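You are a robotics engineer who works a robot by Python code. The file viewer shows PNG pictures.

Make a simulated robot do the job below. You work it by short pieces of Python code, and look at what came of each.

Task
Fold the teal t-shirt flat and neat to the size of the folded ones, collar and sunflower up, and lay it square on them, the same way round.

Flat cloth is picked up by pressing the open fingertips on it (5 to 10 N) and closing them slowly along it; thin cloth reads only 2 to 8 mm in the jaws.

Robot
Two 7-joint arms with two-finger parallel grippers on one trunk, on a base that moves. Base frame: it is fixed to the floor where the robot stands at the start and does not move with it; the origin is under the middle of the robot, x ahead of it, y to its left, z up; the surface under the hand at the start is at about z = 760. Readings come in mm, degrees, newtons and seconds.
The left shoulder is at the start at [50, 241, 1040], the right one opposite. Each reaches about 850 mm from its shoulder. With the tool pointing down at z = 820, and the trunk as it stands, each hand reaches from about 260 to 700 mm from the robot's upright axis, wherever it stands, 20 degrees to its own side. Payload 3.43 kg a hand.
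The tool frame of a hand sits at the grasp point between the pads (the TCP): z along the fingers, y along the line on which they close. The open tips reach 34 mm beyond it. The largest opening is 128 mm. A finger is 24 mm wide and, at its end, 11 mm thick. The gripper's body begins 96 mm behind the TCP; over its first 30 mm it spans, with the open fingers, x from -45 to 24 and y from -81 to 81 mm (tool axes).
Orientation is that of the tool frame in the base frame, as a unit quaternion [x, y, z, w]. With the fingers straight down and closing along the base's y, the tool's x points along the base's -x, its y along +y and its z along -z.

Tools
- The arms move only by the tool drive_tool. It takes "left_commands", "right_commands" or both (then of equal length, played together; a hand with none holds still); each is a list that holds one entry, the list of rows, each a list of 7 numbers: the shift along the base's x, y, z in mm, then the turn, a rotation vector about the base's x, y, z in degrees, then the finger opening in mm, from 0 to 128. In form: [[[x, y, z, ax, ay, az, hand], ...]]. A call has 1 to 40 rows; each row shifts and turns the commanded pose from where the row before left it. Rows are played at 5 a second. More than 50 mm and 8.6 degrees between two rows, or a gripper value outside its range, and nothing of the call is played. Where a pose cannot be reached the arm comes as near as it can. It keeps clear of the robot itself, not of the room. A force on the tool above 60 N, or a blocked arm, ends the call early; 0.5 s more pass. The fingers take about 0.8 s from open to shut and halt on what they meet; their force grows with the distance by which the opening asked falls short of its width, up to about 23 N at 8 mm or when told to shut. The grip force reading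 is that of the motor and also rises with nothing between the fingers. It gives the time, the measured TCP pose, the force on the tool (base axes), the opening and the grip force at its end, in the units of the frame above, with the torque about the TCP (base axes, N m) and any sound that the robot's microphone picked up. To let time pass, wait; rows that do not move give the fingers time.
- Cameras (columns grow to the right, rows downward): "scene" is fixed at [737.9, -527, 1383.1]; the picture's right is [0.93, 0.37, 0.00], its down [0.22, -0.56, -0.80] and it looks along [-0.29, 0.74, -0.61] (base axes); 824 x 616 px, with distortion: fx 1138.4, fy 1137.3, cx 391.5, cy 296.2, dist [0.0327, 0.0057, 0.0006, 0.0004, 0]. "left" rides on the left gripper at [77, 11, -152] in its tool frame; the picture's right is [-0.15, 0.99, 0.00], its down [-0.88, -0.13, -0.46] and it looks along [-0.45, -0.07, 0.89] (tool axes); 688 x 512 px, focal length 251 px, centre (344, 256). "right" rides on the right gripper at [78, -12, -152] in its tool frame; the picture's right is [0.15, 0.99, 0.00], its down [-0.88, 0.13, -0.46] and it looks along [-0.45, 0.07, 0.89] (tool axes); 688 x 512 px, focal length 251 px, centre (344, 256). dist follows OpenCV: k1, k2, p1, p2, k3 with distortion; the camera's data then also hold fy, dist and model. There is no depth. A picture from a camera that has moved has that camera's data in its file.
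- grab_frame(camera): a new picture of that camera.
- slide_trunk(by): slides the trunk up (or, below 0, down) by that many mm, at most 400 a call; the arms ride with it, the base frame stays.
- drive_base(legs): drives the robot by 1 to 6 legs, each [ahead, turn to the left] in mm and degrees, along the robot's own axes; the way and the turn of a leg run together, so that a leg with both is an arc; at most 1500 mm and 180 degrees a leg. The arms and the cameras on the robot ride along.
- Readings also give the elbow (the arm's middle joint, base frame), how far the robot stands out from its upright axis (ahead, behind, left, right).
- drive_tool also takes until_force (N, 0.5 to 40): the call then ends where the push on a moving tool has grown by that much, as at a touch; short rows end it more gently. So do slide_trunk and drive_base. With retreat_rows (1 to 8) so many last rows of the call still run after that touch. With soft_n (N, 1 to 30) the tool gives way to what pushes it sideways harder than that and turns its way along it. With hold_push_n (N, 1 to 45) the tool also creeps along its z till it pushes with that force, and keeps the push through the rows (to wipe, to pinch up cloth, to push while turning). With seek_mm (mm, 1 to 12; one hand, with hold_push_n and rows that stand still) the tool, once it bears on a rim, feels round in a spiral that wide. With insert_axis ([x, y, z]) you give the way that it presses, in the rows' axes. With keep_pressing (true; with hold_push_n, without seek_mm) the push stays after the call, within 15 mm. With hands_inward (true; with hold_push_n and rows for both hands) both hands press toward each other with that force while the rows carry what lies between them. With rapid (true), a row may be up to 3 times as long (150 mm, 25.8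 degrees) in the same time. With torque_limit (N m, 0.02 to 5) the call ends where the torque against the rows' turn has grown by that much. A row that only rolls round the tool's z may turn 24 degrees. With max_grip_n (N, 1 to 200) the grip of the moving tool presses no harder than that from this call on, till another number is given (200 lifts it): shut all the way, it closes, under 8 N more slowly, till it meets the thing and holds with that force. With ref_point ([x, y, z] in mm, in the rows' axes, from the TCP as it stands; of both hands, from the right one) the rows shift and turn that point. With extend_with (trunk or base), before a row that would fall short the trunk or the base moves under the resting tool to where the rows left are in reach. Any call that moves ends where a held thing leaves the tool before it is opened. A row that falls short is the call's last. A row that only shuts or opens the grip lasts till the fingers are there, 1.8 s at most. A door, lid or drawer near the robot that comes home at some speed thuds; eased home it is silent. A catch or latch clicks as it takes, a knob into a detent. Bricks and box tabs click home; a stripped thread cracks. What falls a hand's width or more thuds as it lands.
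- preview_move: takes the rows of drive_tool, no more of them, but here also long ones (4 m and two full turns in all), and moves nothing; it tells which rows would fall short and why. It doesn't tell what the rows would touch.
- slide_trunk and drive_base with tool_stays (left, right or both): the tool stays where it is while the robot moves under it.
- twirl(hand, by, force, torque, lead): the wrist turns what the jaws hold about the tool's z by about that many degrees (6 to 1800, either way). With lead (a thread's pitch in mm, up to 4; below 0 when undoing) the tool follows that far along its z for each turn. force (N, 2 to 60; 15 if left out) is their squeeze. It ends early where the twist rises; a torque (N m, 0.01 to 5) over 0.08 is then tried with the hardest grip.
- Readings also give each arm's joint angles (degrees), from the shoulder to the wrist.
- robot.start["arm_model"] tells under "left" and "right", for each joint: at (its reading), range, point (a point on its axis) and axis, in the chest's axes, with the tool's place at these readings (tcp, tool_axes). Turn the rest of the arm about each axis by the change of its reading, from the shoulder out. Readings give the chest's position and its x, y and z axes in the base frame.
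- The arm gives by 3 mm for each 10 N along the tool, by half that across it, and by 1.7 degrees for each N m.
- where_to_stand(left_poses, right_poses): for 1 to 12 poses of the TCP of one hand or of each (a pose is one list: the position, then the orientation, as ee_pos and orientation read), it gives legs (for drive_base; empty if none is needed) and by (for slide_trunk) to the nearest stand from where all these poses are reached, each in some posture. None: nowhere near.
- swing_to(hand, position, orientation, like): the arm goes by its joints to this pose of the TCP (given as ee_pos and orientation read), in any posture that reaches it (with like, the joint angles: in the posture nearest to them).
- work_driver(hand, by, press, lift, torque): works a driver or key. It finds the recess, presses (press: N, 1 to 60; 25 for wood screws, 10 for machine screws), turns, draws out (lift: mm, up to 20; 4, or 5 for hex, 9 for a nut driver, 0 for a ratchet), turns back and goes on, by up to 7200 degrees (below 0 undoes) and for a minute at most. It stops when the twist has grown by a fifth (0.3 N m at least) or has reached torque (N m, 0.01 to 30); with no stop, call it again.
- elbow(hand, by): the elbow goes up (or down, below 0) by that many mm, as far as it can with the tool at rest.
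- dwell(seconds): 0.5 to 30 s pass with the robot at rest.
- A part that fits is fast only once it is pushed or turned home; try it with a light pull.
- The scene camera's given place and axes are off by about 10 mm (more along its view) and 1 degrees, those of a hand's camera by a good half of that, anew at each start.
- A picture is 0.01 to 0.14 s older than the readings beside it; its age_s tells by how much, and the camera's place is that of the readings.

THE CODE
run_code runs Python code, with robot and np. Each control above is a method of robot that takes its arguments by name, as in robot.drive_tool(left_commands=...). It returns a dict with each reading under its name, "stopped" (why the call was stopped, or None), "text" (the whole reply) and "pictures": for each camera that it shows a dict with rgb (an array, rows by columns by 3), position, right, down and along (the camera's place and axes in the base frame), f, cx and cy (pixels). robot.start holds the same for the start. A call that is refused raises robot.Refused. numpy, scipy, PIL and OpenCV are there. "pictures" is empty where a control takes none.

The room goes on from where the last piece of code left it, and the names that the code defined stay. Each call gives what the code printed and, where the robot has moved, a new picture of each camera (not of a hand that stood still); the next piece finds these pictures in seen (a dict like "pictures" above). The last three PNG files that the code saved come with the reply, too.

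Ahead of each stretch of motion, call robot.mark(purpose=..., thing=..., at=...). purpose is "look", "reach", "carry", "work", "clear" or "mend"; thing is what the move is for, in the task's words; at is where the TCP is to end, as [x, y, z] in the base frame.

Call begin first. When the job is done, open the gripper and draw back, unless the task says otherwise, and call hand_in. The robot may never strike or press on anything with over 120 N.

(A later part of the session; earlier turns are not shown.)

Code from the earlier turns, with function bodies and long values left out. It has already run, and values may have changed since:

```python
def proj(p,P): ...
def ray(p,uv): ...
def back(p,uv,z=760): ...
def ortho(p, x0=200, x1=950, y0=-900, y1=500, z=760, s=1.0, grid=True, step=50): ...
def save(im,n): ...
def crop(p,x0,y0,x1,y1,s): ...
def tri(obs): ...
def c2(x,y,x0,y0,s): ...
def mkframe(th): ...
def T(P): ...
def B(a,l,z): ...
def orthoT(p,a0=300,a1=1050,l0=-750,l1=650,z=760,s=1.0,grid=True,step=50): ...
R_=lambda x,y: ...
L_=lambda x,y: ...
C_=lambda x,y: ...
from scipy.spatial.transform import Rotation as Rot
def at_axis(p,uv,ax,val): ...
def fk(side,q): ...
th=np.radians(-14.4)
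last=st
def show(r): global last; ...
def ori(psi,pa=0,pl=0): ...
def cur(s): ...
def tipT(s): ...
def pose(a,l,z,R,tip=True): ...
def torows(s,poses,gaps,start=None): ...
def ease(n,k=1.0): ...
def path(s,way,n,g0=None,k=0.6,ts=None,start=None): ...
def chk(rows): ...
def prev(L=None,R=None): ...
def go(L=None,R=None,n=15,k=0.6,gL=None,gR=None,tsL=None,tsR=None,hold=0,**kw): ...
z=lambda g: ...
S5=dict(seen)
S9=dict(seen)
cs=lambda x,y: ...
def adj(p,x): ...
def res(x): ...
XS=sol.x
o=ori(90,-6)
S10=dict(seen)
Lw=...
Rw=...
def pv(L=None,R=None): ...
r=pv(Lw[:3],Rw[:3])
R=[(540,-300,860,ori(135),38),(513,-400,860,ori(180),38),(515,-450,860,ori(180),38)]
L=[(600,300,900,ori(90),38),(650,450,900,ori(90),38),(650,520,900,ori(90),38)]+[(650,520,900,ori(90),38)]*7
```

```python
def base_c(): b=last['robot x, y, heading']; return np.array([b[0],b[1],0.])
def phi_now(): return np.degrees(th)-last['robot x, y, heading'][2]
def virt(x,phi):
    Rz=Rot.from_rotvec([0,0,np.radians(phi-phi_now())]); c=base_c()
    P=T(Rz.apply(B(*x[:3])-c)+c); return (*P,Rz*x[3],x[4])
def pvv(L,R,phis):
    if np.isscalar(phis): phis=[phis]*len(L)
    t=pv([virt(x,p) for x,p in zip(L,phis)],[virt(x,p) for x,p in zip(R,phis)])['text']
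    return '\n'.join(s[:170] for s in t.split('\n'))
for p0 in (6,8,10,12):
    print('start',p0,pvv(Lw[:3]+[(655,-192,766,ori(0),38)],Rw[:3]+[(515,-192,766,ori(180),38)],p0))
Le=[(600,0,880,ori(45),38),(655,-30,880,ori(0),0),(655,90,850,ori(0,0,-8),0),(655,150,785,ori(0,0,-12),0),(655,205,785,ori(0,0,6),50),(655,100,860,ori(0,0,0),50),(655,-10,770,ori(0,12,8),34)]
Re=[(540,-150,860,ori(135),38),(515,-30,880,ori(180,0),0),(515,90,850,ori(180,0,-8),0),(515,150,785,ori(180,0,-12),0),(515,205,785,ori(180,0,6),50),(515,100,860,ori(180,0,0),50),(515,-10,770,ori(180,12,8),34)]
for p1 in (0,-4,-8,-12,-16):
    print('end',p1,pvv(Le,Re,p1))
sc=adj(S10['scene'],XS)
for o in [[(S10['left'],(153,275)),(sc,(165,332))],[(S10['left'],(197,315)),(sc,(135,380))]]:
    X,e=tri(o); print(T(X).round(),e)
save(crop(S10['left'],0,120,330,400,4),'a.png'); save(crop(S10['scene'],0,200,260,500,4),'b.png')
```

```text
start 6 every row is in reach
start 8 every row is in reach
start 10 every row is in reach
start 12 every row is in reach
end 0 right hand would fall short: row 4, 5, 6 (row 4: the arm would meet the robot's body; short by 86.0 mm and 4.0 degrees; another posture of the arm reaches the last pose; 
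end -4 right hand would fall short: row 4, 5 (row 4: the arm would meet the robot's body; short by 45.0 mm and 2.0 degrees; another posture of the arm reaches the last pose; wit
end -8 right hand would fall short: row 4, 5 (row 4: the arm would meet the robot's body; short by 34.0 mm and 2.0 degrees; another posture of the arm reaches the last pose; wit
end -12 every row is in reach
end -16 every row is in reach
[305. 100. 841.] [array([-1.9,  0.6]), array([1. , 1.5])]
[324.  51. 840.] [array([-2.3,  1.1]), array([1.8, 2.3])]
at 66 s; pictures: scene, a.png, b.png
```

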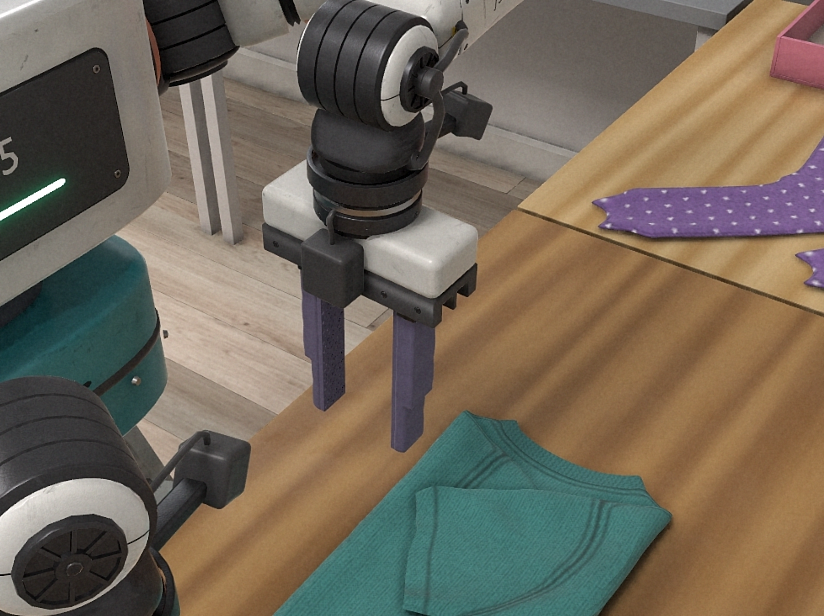

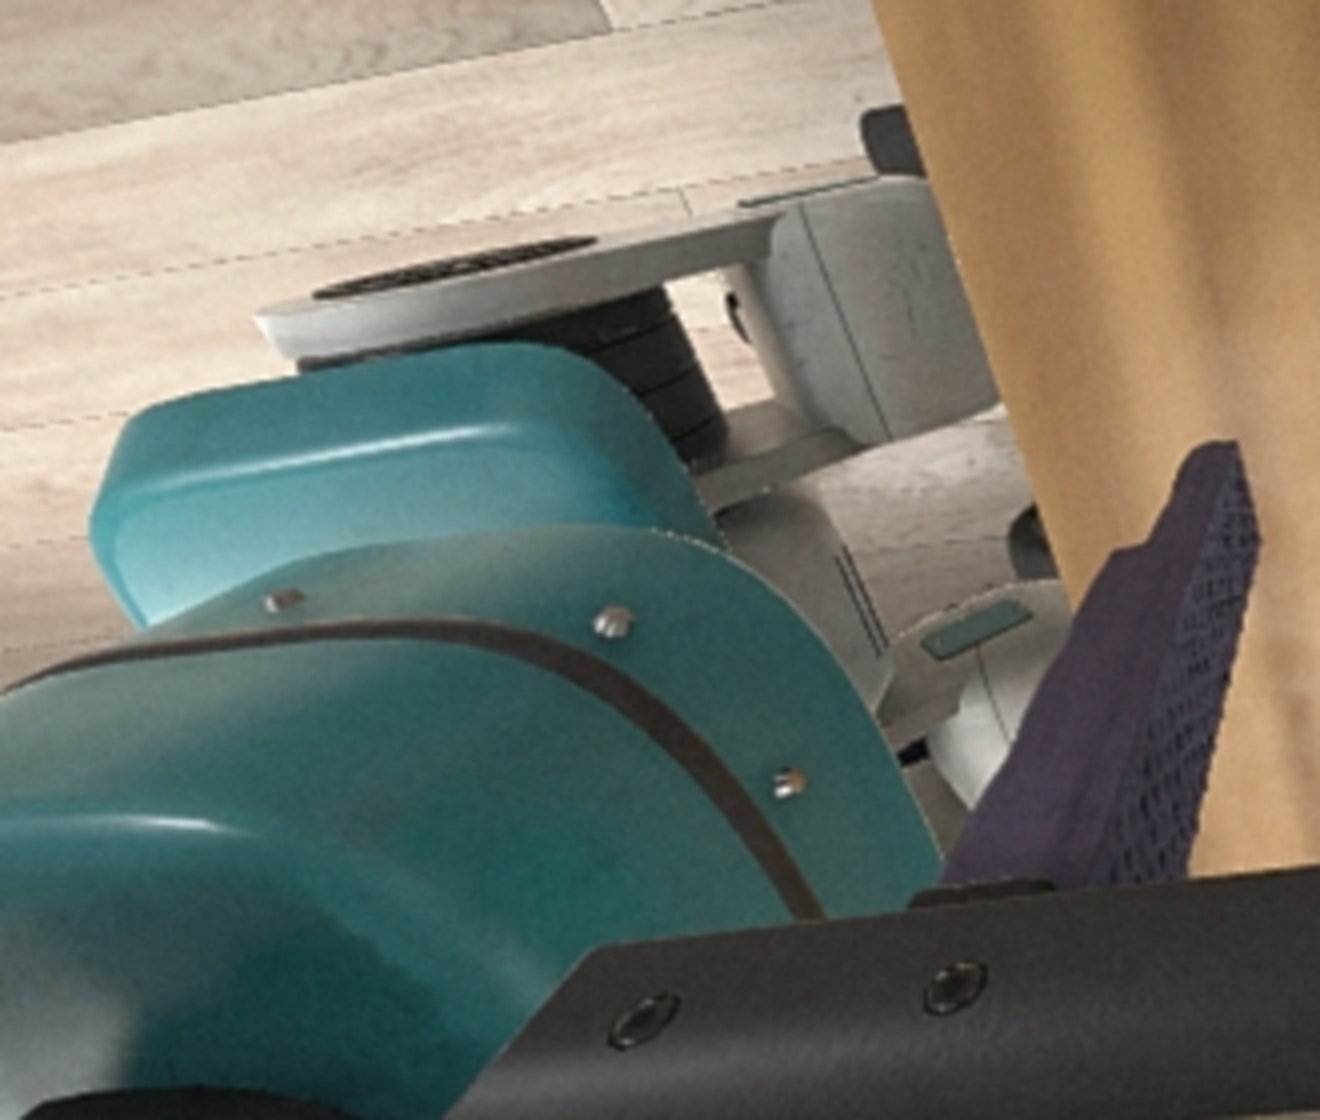

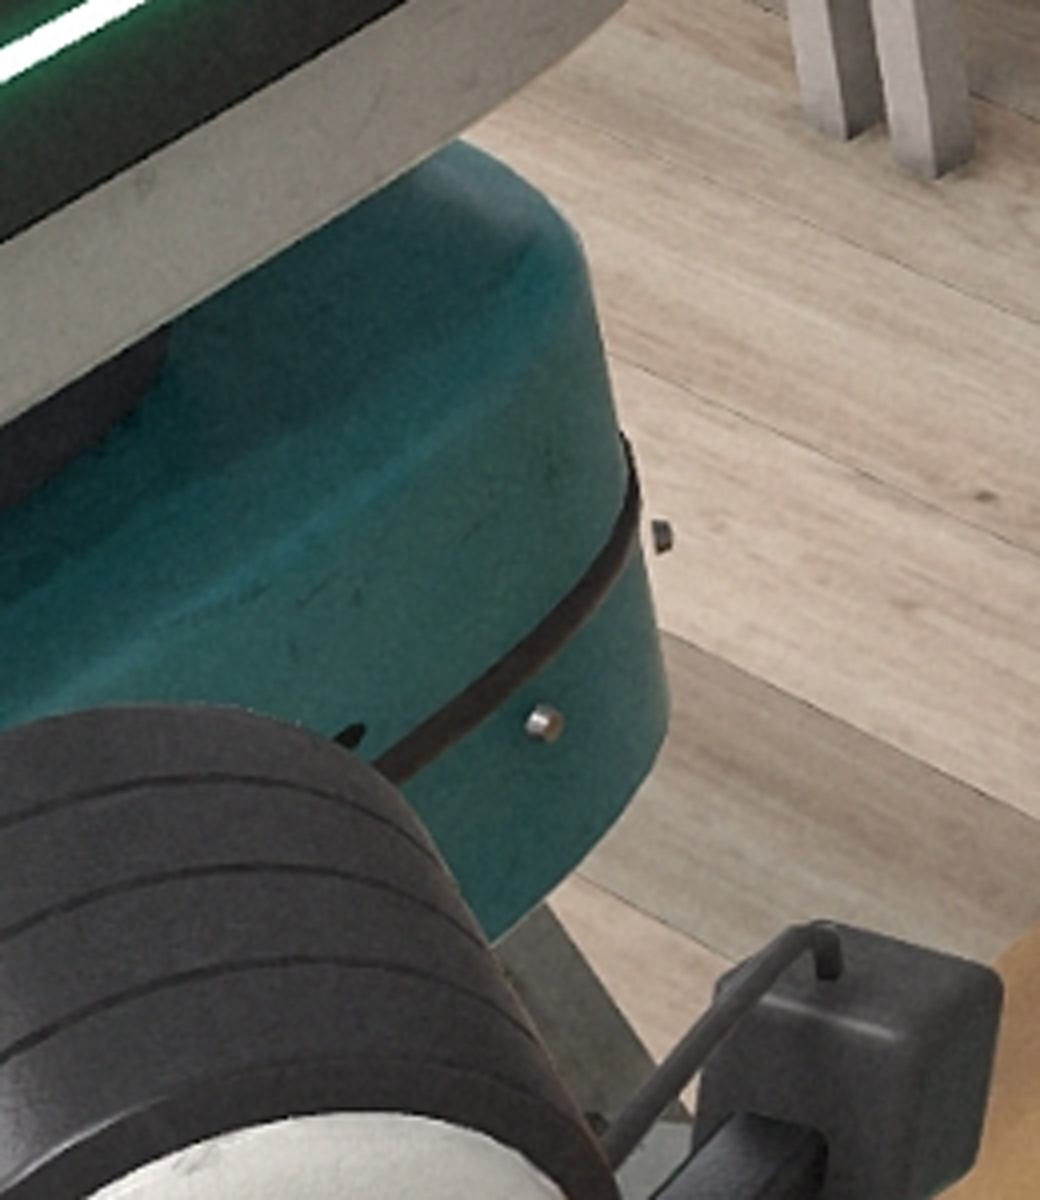

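```python
for p1 in (-14,-16,-18):
    Le=[(600,60,880,ori(45),38),(655,30,880,ori(0),0),(655,90,850,ori(0,0,-8),0),(655,150,785,ori(0,0,-12),0),(655,215,785,ori(0,0,6),50),(655,100,860,ori(0,0,0),50),(655,-10,770,ori(0,12,8),34)]
    Re=[(540,-100,860,ori(135),38),(515,30,880,ori(180,5),0),(515,90,850,ori(180,8,-8),0),(515,150,785,ori(180,10,-12),0),(515,215,785,ori(180,10,6),50),(515,100,860,ori(180,10,0),50),(515,-10,770,ori(180,12,8),34)]
    print('end',p1,pvv(Le,Re,p1))
print('mid',pvv(Le[:2],Re[:2],8))
for phi in (30,36,42):
  for lean in (10,18):
    seq=[(-330,1040,-25),(-500,1030,-50),(-420,920,-45),(-345,828,-30),(-300,828,-10)]
    Lf=[virt((655,-20,950,ori(20,10),0),2*phi_now()-phi+phi_now()*0)[:0] or None][:0]
    Lf=[(*T(Rot.from_rotvec([0,0,-np.radians(phi)]).apply(B(655,0,1000)-base_c())+base_c()),ori(-10,lean),0)]+[(814,l,zz,ori(0,lean,p),0) for l,zz,p in seq]
    Rf=[(*T(Rot.from_rotvec([0,0,-np.radians(phi)]).apply(B(530,-120,1000)-base_c())+base_c()),ori(150,lean),0)]+[(674,l,zz,ori(180,lean,p),0) for l,zz,p in seq]
    print('place',phi,lean,pvv(Lf,Rf,phi))
X,e=tri([(S10['left'],(113.7,186.7)),(S9['left'],(85,198)),(S5['left'],(40,210))]); print('hip cap',T(X).round(),e)
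X,e=tri([(S10['left'],(64.5,199.5)),(S9['left'],(29,213))]); print('hip top',T(X).round(),e)
```

```text
end -14 every row is in reach
end -16 every row is in reach
end -18 every row is in reach
mid every row is in reach
place 30 10 left hand would fall short: row 3, 4 (row 3: joint 4 at its end (1 is at the shoulder); short by 161.0 mm and 25.0 degrees; another posture of the arm reaches the last po
place 30 18 left hand would fall short: row 3 (row 3: the arm is stretched; short by 21.0 mm and 3.0 degrees; another posture of the arm reaches the last pose; with extend_with the r
place 36 10 left hand would fall short: row 3 (row 3: the arm is stretched; short by 9.0 mm and 1.0 degrees; another posture of the arm reaches the last pose; with extend_with the ro
right hand would fall short: row 2 (row 2: the arm would meet the robot's body; short by 18.0 mm and 3.0 degrees; another posture of the arm reaches the last pose; with e
place 36 18 every row is in reach
place 42 10 right hand would fall short: row 2, 3, 4, 5, 6 (row 2: the arm would meet the robot's body; short by 54.0 mm and 8.0 degrees; another posture of the arm reaches the last 
place 42 18 right hand would fall short: row 2 (row 2: the arm would meet the robot's body; short by 16.0 mm and 2.0 degrees; another posture of the arm reaches the last pose; with e
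hip cap [105. 161. 634.] [array([1. , 0.1]), array([-1.5, -0.2]), array([0.3, 0.2])]
hip top [ 78. 158. 690.] [array([0.4, 0.3]), array([-0.5, -0.3])]
at 66 s; pictures: scene
```

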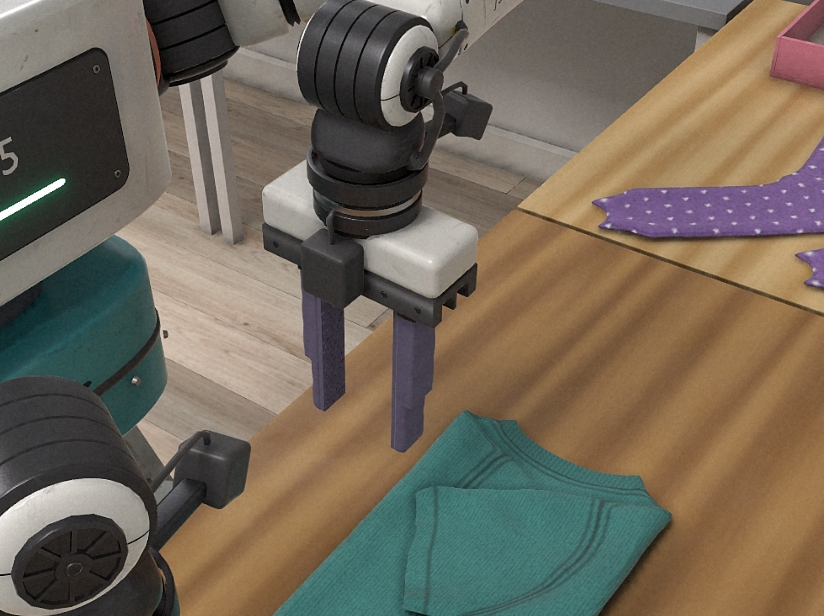

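```python
robot.mark(purpose='reach',thing='teal t-shirt hem',at=B(655,-182,800).tolist())
r=robot.drive_base(legs=[[0,-8]]); show(r)
L=[(600,-30,865,ori(45),44),(655,-176,825,ori(0),37)]; R=[(535,-222,840,ori(130,3),44),(513,-186,825,ori(180,3),37)]
print(pv(L,R)['text'])
```

```text
stopped: None t 66.9
left T [498.2  69.7 869. ] z [-0.05  0.01 -1.  ] x [0.14 0.99 0.  ] F [ 0.3 -1.3 -0.2] gap 54.7 gf 0.0 q [109.3, 43.2, -95.5, 131.3, 108.8, -87.0, -3.0] elb [ 518.  368. 1117.]
right T [ 565.2 -247.4  863.4] z [ 0. -0. -1.] x [ 0.14  0.99 -0.  ] F [-1.3  2.2 -0.3] gap 54.7 gf 0.0 q [120.4, 39.3, -115.3, 112.4, -70.1, 77.2, -24.6] elb [ 391. -485. 1159.]
chest [ 182.2  -28.  1039.1] base [171.4, -71.4, -22.6]
every row is in reach
at 67 s; pictures: scene, right, left
```

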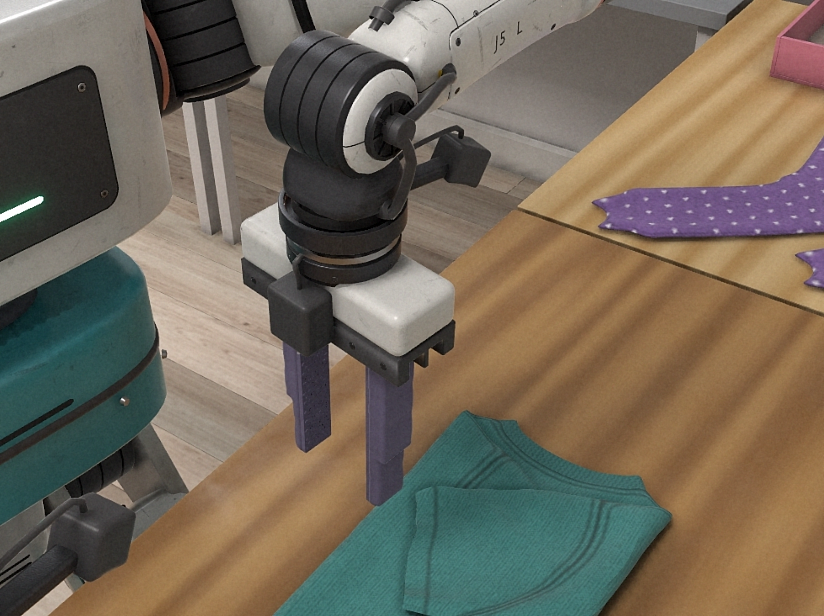

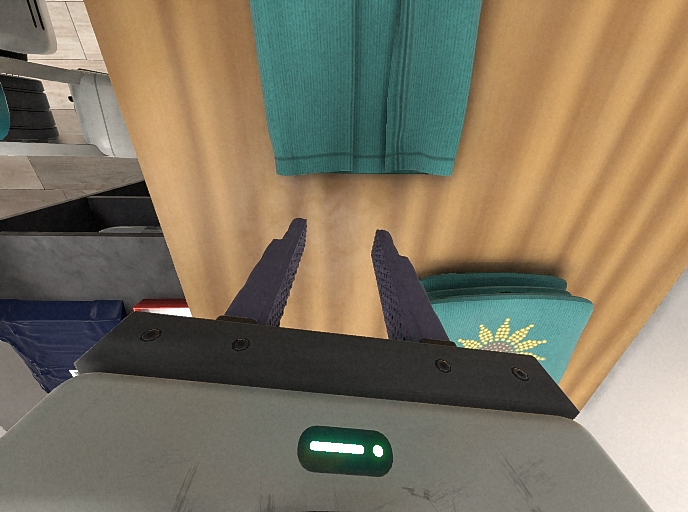

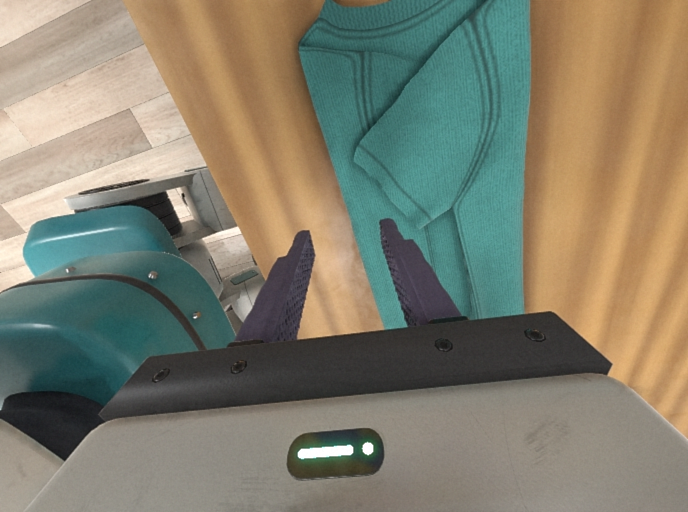

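```python
S11=dict(seen)
def seq(s,way,n,**k):
    ps,gg=path(s,way,n,**k); return torows(s,ps,gg)
rl=seq('left',[(590,-10,865,ori(35),44),(657,-176,822,ori(0),37)],20,g0=54,k=0.6,ts=[0,.55,1])
rr=seq('right',[(513,-186,822,ori(180,3),37)],15,g0=54,k=0.4)+[z(37)]*5
print(chk(rl),chk(rr))
r=robot.drive_tool(left_commands=[rl],right_commands=[rr]); show(r)
```

```text
(np.float64(23.8), np.float64(5.7)) (np.float64(6.7), np.float64(8.0))
stopped: None t 71.3
left T [ 656.5 -175.7  856.5] z [-0.  0. -1.] x [ 1.  0. -0.] F [-0.4  1.6  0.6] gap 38.9 gf 0.0 q [97.8, -6.3, -91.4, 60.1, 97.9, -92.0, -105.4] elb [ 558.  107. 1080.]
right T [ 511.4 -186.   855.8] z [ 0.05 -0.   -1.  ] x [-1.   -0.   -0.05] F [-1.4  0.4  0.5] gap 36.7 gf 0.0 q [114.4, 35.3, -104.7, 124.8, -76.6, 78.3, -102.3] elb [ 415. -470. 1143.]
chest [ 182.3  -27.9 1038.9] base [171.4, -71.4, -22.6]
at 71 s; pictures: scene, right, left
```

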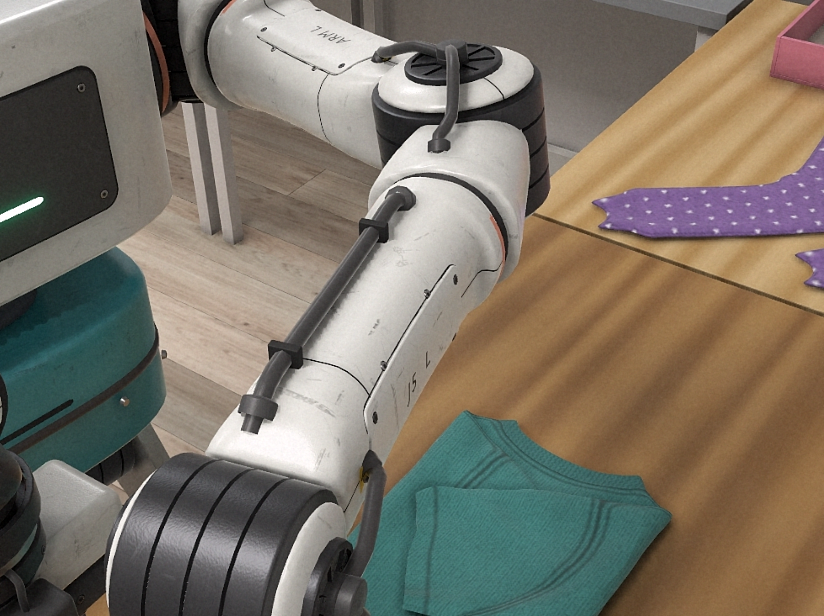

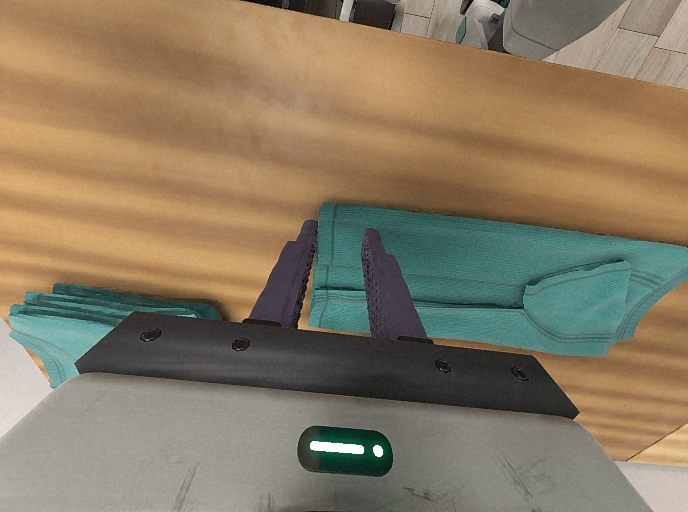

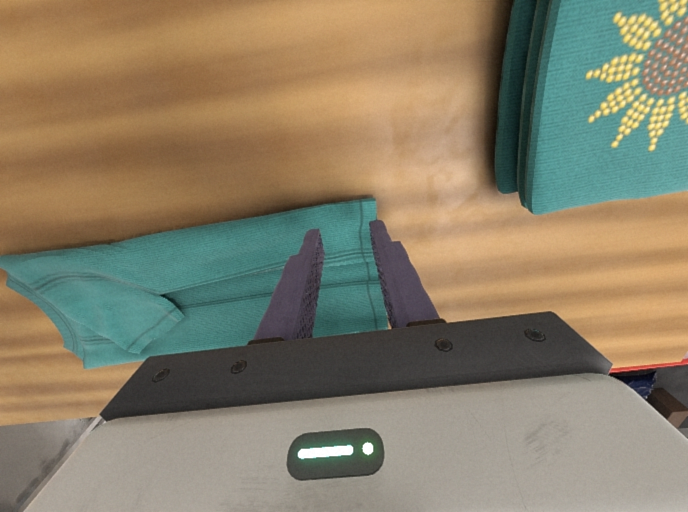

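```python
S12=dict(seen)
def fix(S,k):
    q=dict(S[k]); d={'left':(2.3,0.7),'right':(-3.6,0.5)}[k]; q['cx']+=d[0]; q['cy']+=d[1]; return q
save(np.hstack([orthoT(fix(S12,k),470,700,-240,-60,z=767,s=4,step=20) for k in ('left','right')]),'a.png')
save(orthoT(fix(S12,'right'),450,720,-250,280,z=768,s=2.5),'b.png')
save(orthoT(fix(S12,'left'),450,720,-250,280,z=768,s=2.5),'c.png')
```

```text
at 71 s; pictures: a.png, b.png, c.png
```

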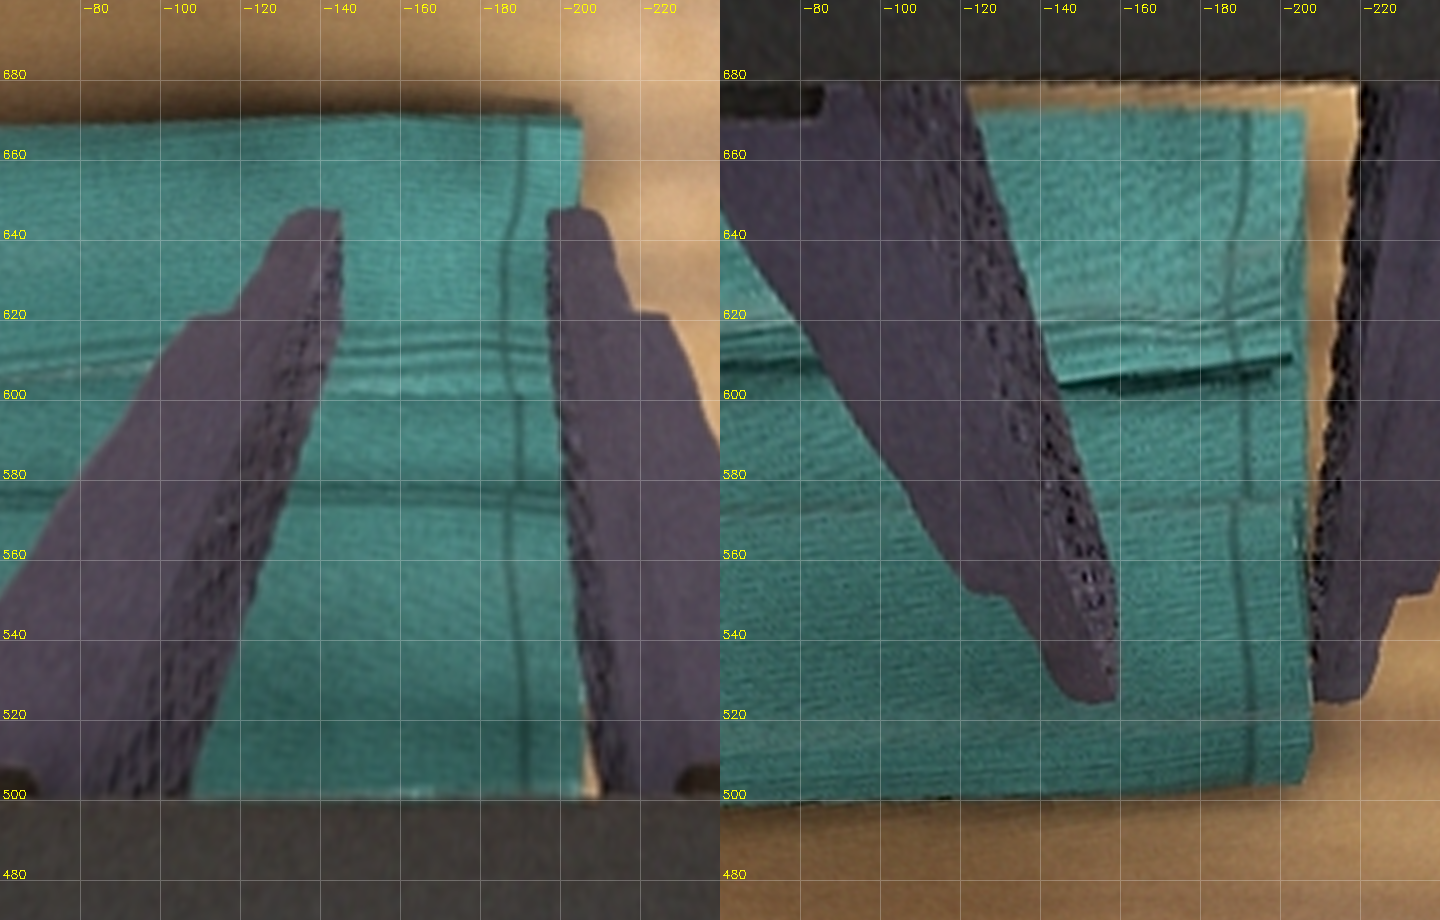

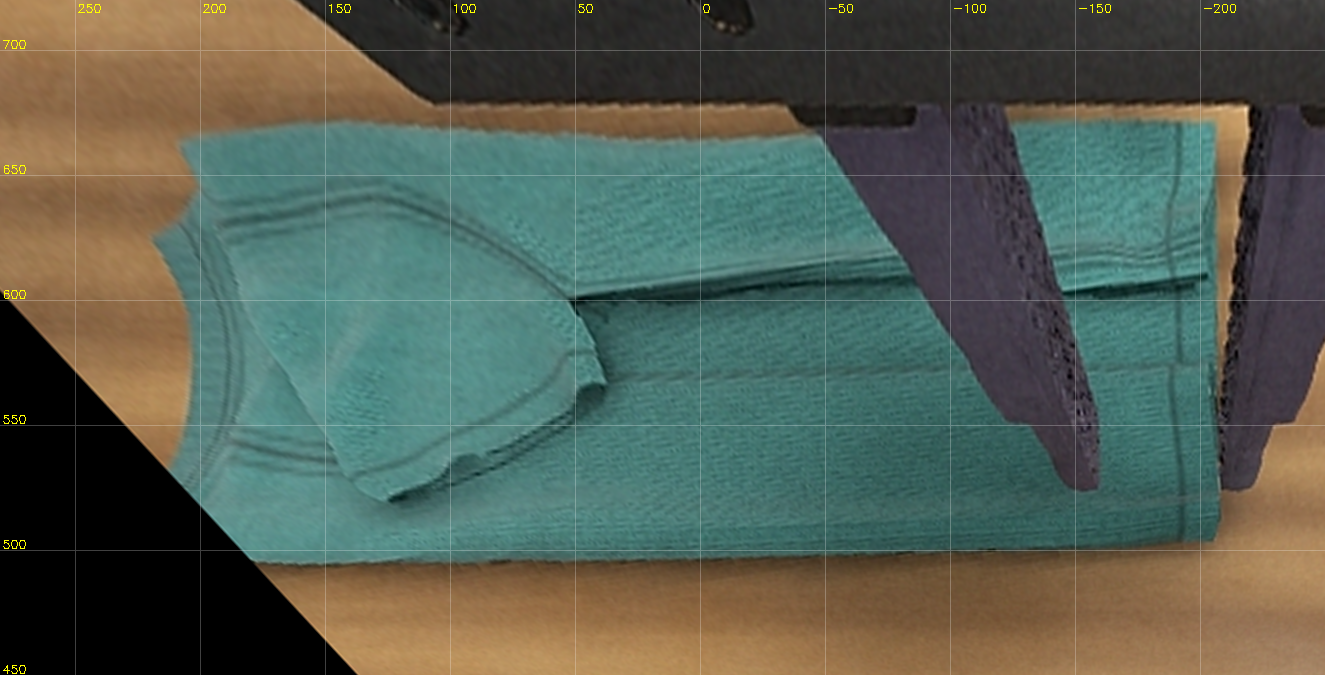

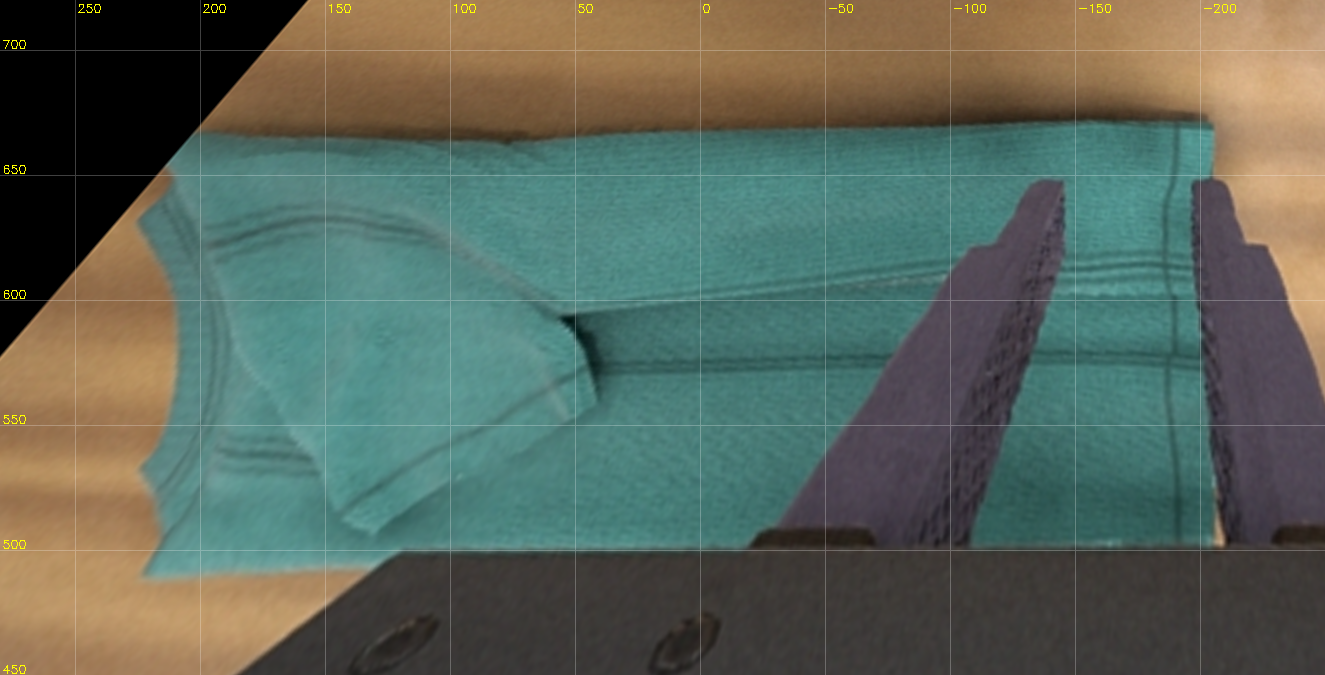

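```python
r=go(L=[(657,-180.5,768,ori(0),37)],R=[(517,-181.5,768,ori(180,1.5),37)],n=6,k=0.9)
gs=[37]*5+[31,25,19,14,9,0]
rows=[z(g) for g in gs]
r=robot.drive_tool(left_commands=[rows],right_commands=[rows],hold_push_n=7); show(r); print(tipT('left'),tipT('right'))
```

```text
left max step (np.float64(13.2), np.float64(0.0))
right max step (np.float64(13.1), np.float64(0.4))
stopped: None t 73.3
left T [ 657.6 -181.5  802.3] z [ 0.  0. -1.] x [1. 0. 0.] F [ 0.3 -0.2  0.9] gap 36.7 gf 0.0 q [93.0, -7.3, -95.2, 59.4, 95.5, -86.7, -105.3] elb [ 559.  102. 1054.]
right T [ 515.8 -181.4  801.9] z [ 0.03  0.   -1.  ] x [-1.   -0.   -0.03] F [-2.1  1.   0.5] gap 36.7 gf 0.1 q [108.7, 32.8, -109.9, 123.3, -83.4, 73.2, -101.1] elb [ 432. -461. 1119.]
chest [ 182.1  -27.8 1039.2] base [171.4, -71.4, -22.6]
stopped: None t 77.5
left T [ 656.9 -181.3  798.8] z [ 0.   -0.01 -1.  ] x [1. 0. 0.] F [ 1.4 -0.3  7.4] gap 5.4 gf 22.9 q [92.6, -7.0, -95.2, 60.1, 94.9, -86.1, -104.9] elb [ 560.  104. 1051.]
right T [ 516.2 -180.6  798.6] z [ 0.03  0.   -1.  ] x [-1.    0.   -0.03] F [-1.6  2.   7.1] gap 4.7 gf 22.9 q [108.1, 32.6, -110.0, 123.2, -84.2, 73.0, -100.7] elb [ 434. -460. 1117.]
chest [ 181.6  -27.6 1039.2] base [171.4, -71.4, -22.6]
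[ 657.03415978 -181.58549846  764.80115663] [ 517.31758226 -180.5243572   764.61747256]
at 78 s; pictures: scene, right, left
```

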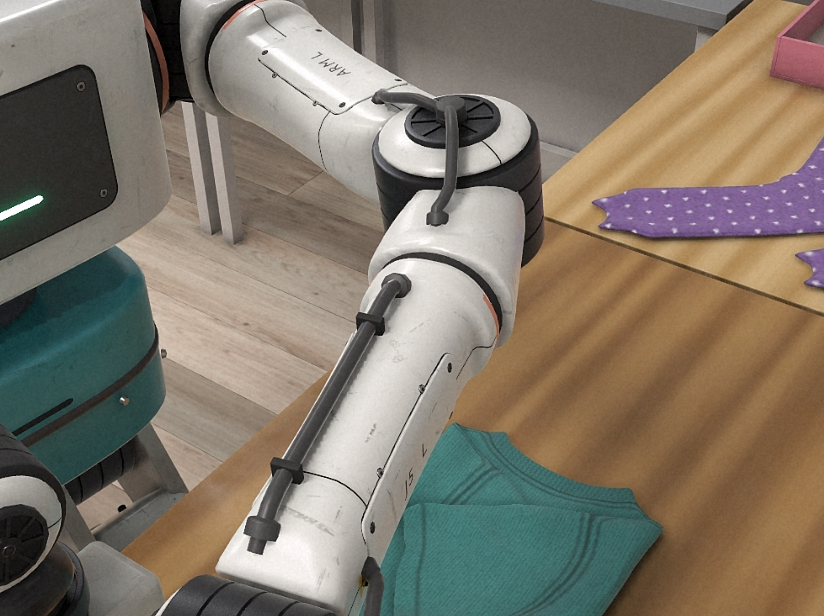

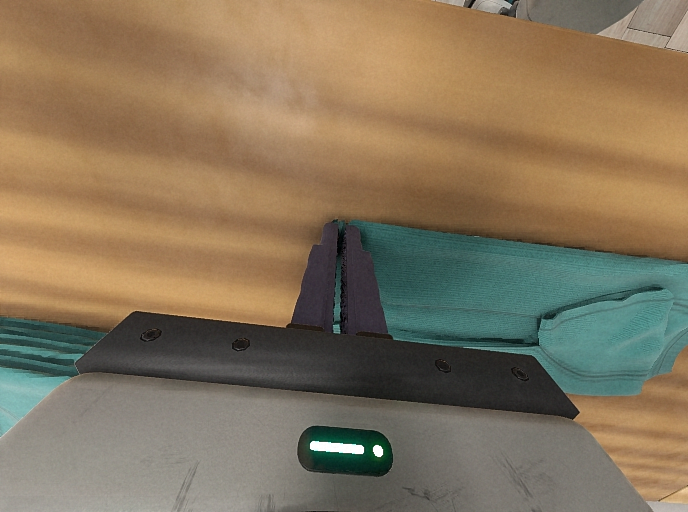

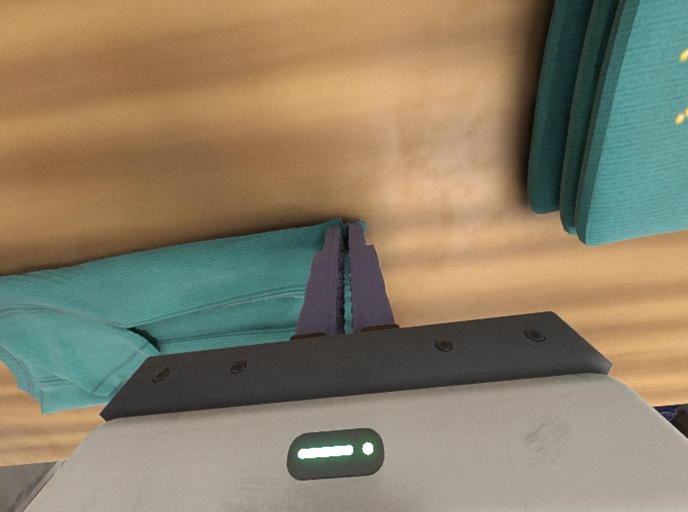

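```python
S13=dict(seen)
save(np.hstack([crop(S13['left'],300,200,385,290,8),crop(S13['right'],300,200,385,290,8)]),'a.png')
save(np.hstack([orthoT(adj(S['scene'],XS),470,700,60,260,z=766,s=3,step=20) for S in (S11,S13)]),'b.png')
```

```text
at 78 s; pictures: a.png, b.png
```

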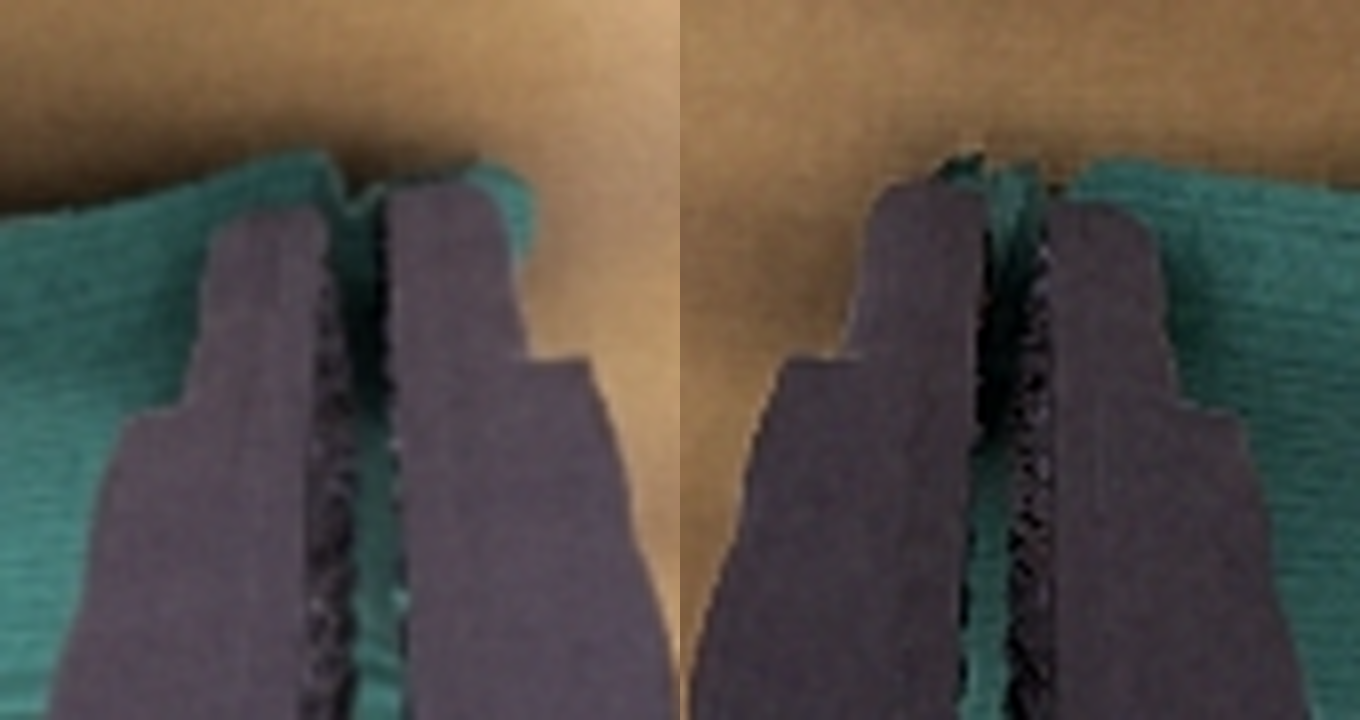

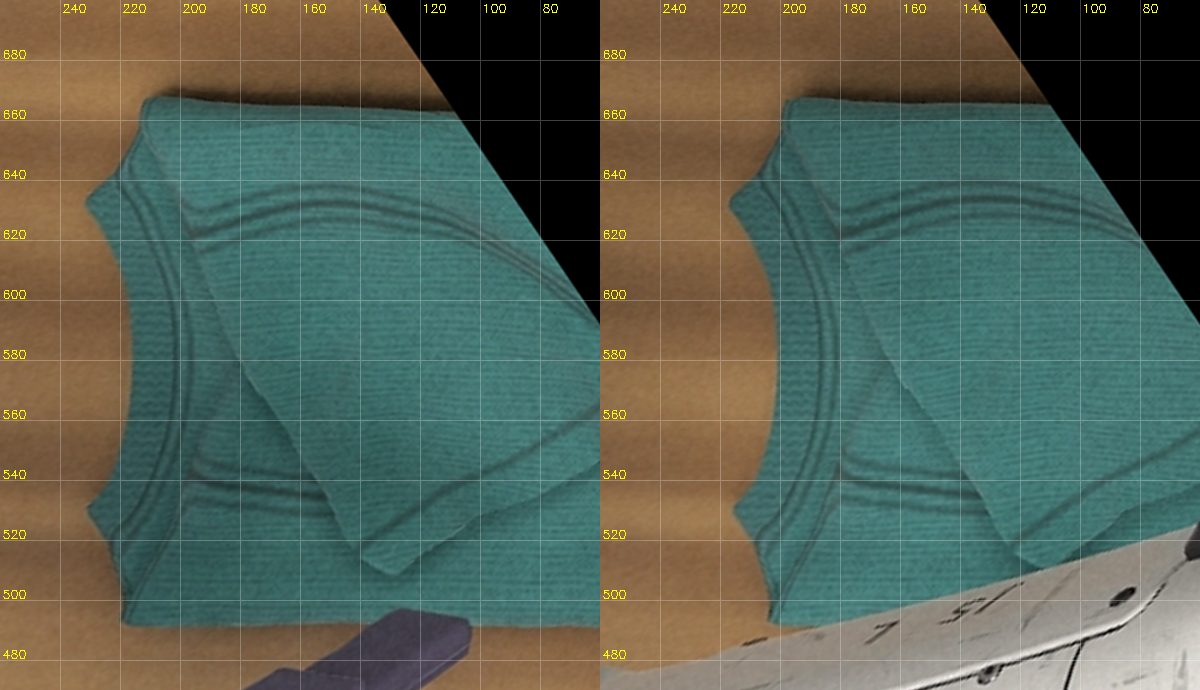

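```python
robot.mark(purpose='work',thing='teal t-shirt',at=B(657,152,816).tolist())
arc=[(-174,790,0,2),(-158,825,0,2),(-118,875,0,3),(-59,905,-2,4),(30,908,-4,5)]
L=[(657,l,zz,ori(0,0,p),0) for l,zz,p,q in arc]; R=[(516,l,zz,ori(180,q,p),0) for l,zz,p,q in arc]
t=pv(L,R)['text']; print(t)
if 'every' in t: r=go(L=L,R=R,n=18,k=0.7)
```

```text
every row is in reach
left max step (np.float64(23.4), np.float64(0.7))
right max step (np.float64(23.4), np.float64(0.7))
stopped: None t 81.5
left T [656.9  32.7 939.7] z [-0.   -0.06 -1.  ] x [ 1. -0. -0.] F [-0.7 -2.  -0.3] gap 5.4 gf 22.7 q [103.9, 33.1, -84.0, 94.5, 104.2, -99.2, -108.4] elb [ 547.  318. 1106.]
right T [512.6  31.5 938.8] z [ 0.08 -0.07 -0.99] x [-1.   -0.01 -0.08] F [-0.6  0.8  0.3] gap 4.7 gf 23.1 q [122.1, -7.7, -93.3, 90.6, -62.8, 86.8, -92.5] elb [ 462. -249. 1200.]
chest [ 182.1  -27.6 1039.4] base [171.4, -71.4, -22.6]
at 82 s; pictures: scene, right, left
```

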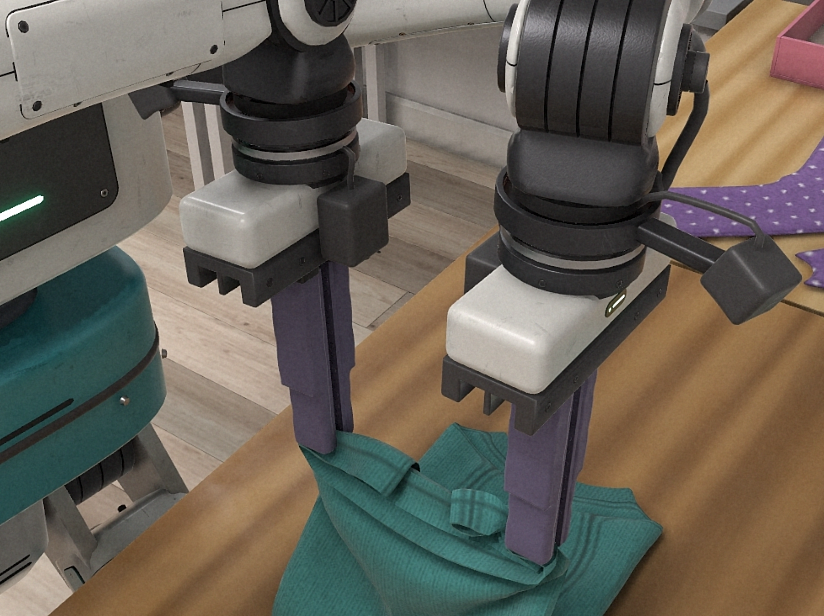

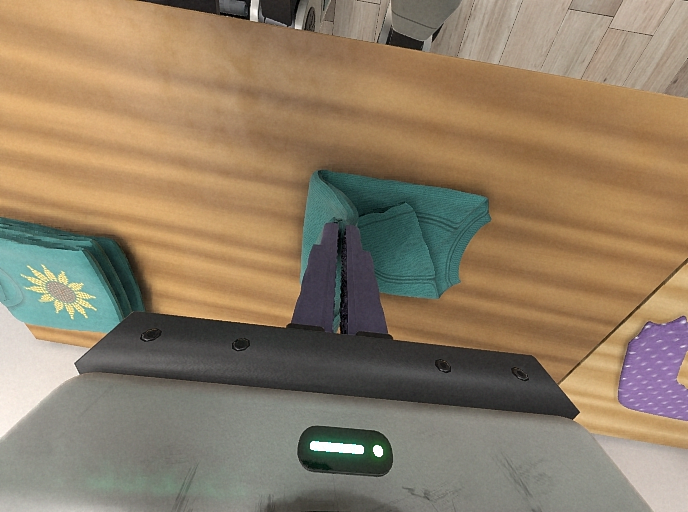

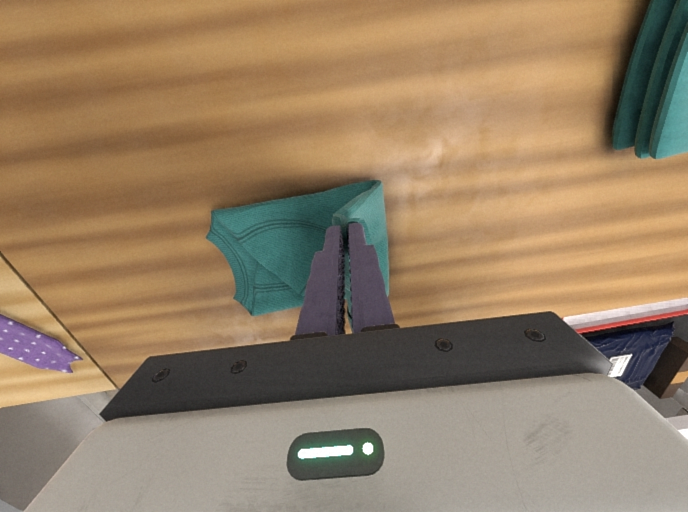

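```python
r=robot.drive_base(legs=[[0,23]],tool_stays='both'); show(r); print(tipT('left'),tipT('right'),phi_now())
arc=[(78,885,-6,6),(124,840,-9,8),(144,804,-11,9),(152,784,-12,10)]
L=[(655,l,zz,ori(0,0,p),0) for l,zz,p,q in arc]; R=[(514,l,zz,ori(180,q,p),0) for l,zz,p,q in arc]
print(pv(L+[(655,215,782,ori(0,0,6),50)],R+[(514,215,782,ori(180,10,6),50)])['text'])
```

```text
stopped: None t 85.7
left T [657.3  33.2 939.4] z [-0.   -0.06 -1.  ] x [ 1.   -0.01  0.  ] F [ 0.6  0.1 -0.1] gap 5.4 gf 23.0 q [103.8, -1.0, -83.8, 65.2, 102.5, -98.1, -126.9] elb [ 465.  271. 1114.]
right T [512.3  31.8 938.8] z [ 0.08 -0.07 -0.99] x [-1.   -0.01 -0.08] F [-0.5  1.5  0.2] gap 4.7 gf 23.3 q [125.9, 15.3, -99.0, 110.1, -60.5, 85.2, -75.6] elb [ 549. -244. 1214.]
chest [ 182.1  -27.8 1038.2] base [169.6, -72.9, 0.5]
[657.2890206   31.01280598 905.47075502] [515.12128162  29.42362742 905.00180603] -14.9
every row is in reach
at 86 s; pictures: scene
```

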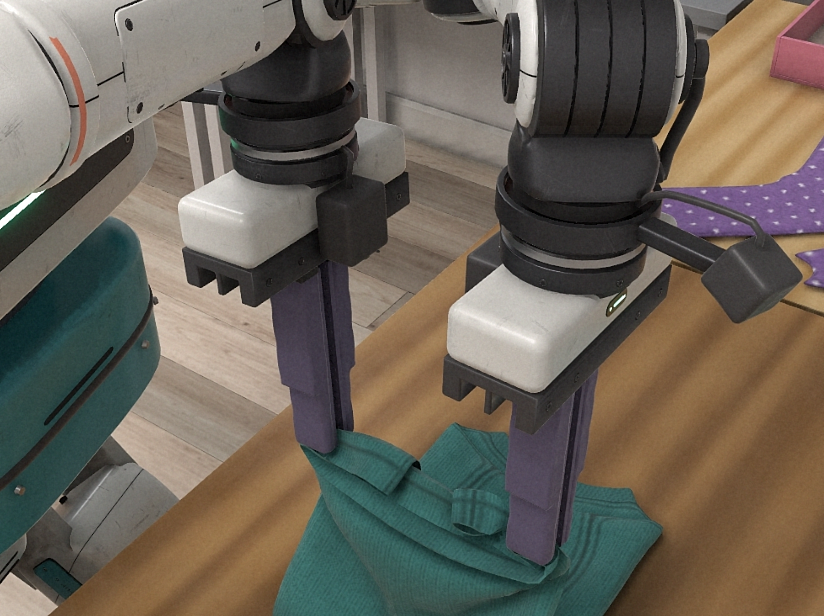

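```python
L=[(a,l,zz,ori(0,0,p),0) for a,(l,zz,p,q) in zip((655,654,653,653),arc)]; R=[(a,l,zz,ori(180,q,p),0) for a,(l,zz,p,q) in zip((514,512,511,511),arc)]
r=go(L=L,R=R,n=13,k=0.7); print(tipT('left'),tipT('right'))
```

```text
left max step (np.float64(20.1), np.float64(0.9))
right max step (np.float64(20.3), np.float64(1.1))
stopped: None t 89.3
left T [653.2 158.8 817.3] z [-0.   -0.2  -0.98] x [ 1. -0. -0.] F [ 0.1 -1.4  0.7] gap 5.4 gf 23.0 q [88.5, 24.0, -86.0, 82.2, 96.9, -85.3, -137.1] elb [ 421.  397. 1032.]
right T [505.3 159.2 816.4] z [ 0.17 -0.2  -0.96] x [-0.99 -0.03 -0.17] F [-1.   0.7  1.6] gap 4.7 gf 23.9 q [103.5, -15.2, -101.1, 82.0, -80.1, 92.0, -71.3] elb [ 544.  -77. 1103.]
chest [ 182.3  -27.9 1038.2] base [169.6, -72.9, 0.5]
[653.06937215 151.87024387 784.02228518] [511.05337803 152.25209883 783.61165917]
at 89 s; pictures: scene, right, left
```

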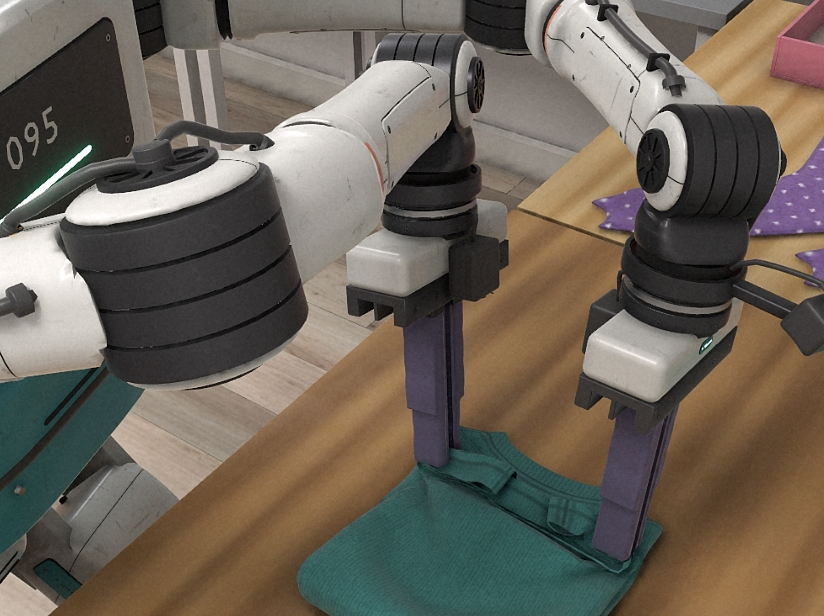

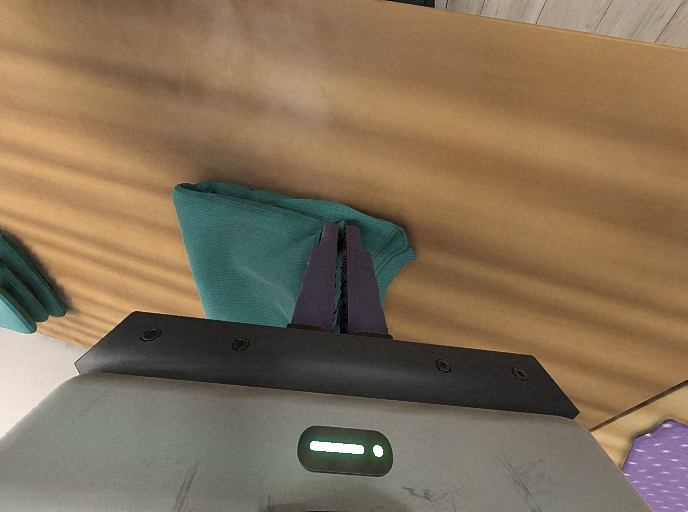

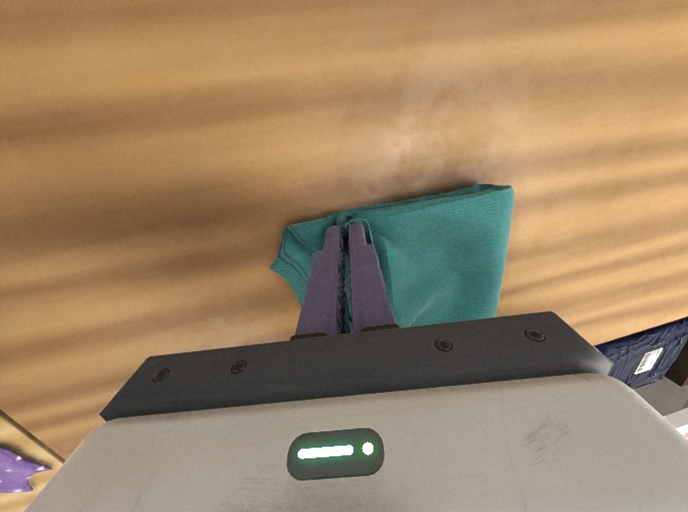

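```python
S14=dict(seen)
save(np.hstack([orthoT(fix(S14,k),460,710,-50,240,z=772,s=2.4,step=20) for k in ('left','right')]),'a.png')
save(crop(S14['scene'],280,400,690,616,3.2),'b.png')
save(orthoT(adj(S14['scene'],XS),460,710,-50,240,z=772,s=3.5,step=20),'c.png')
```

```text
at 89 s; pictures: a.png, b.png, c.png
```

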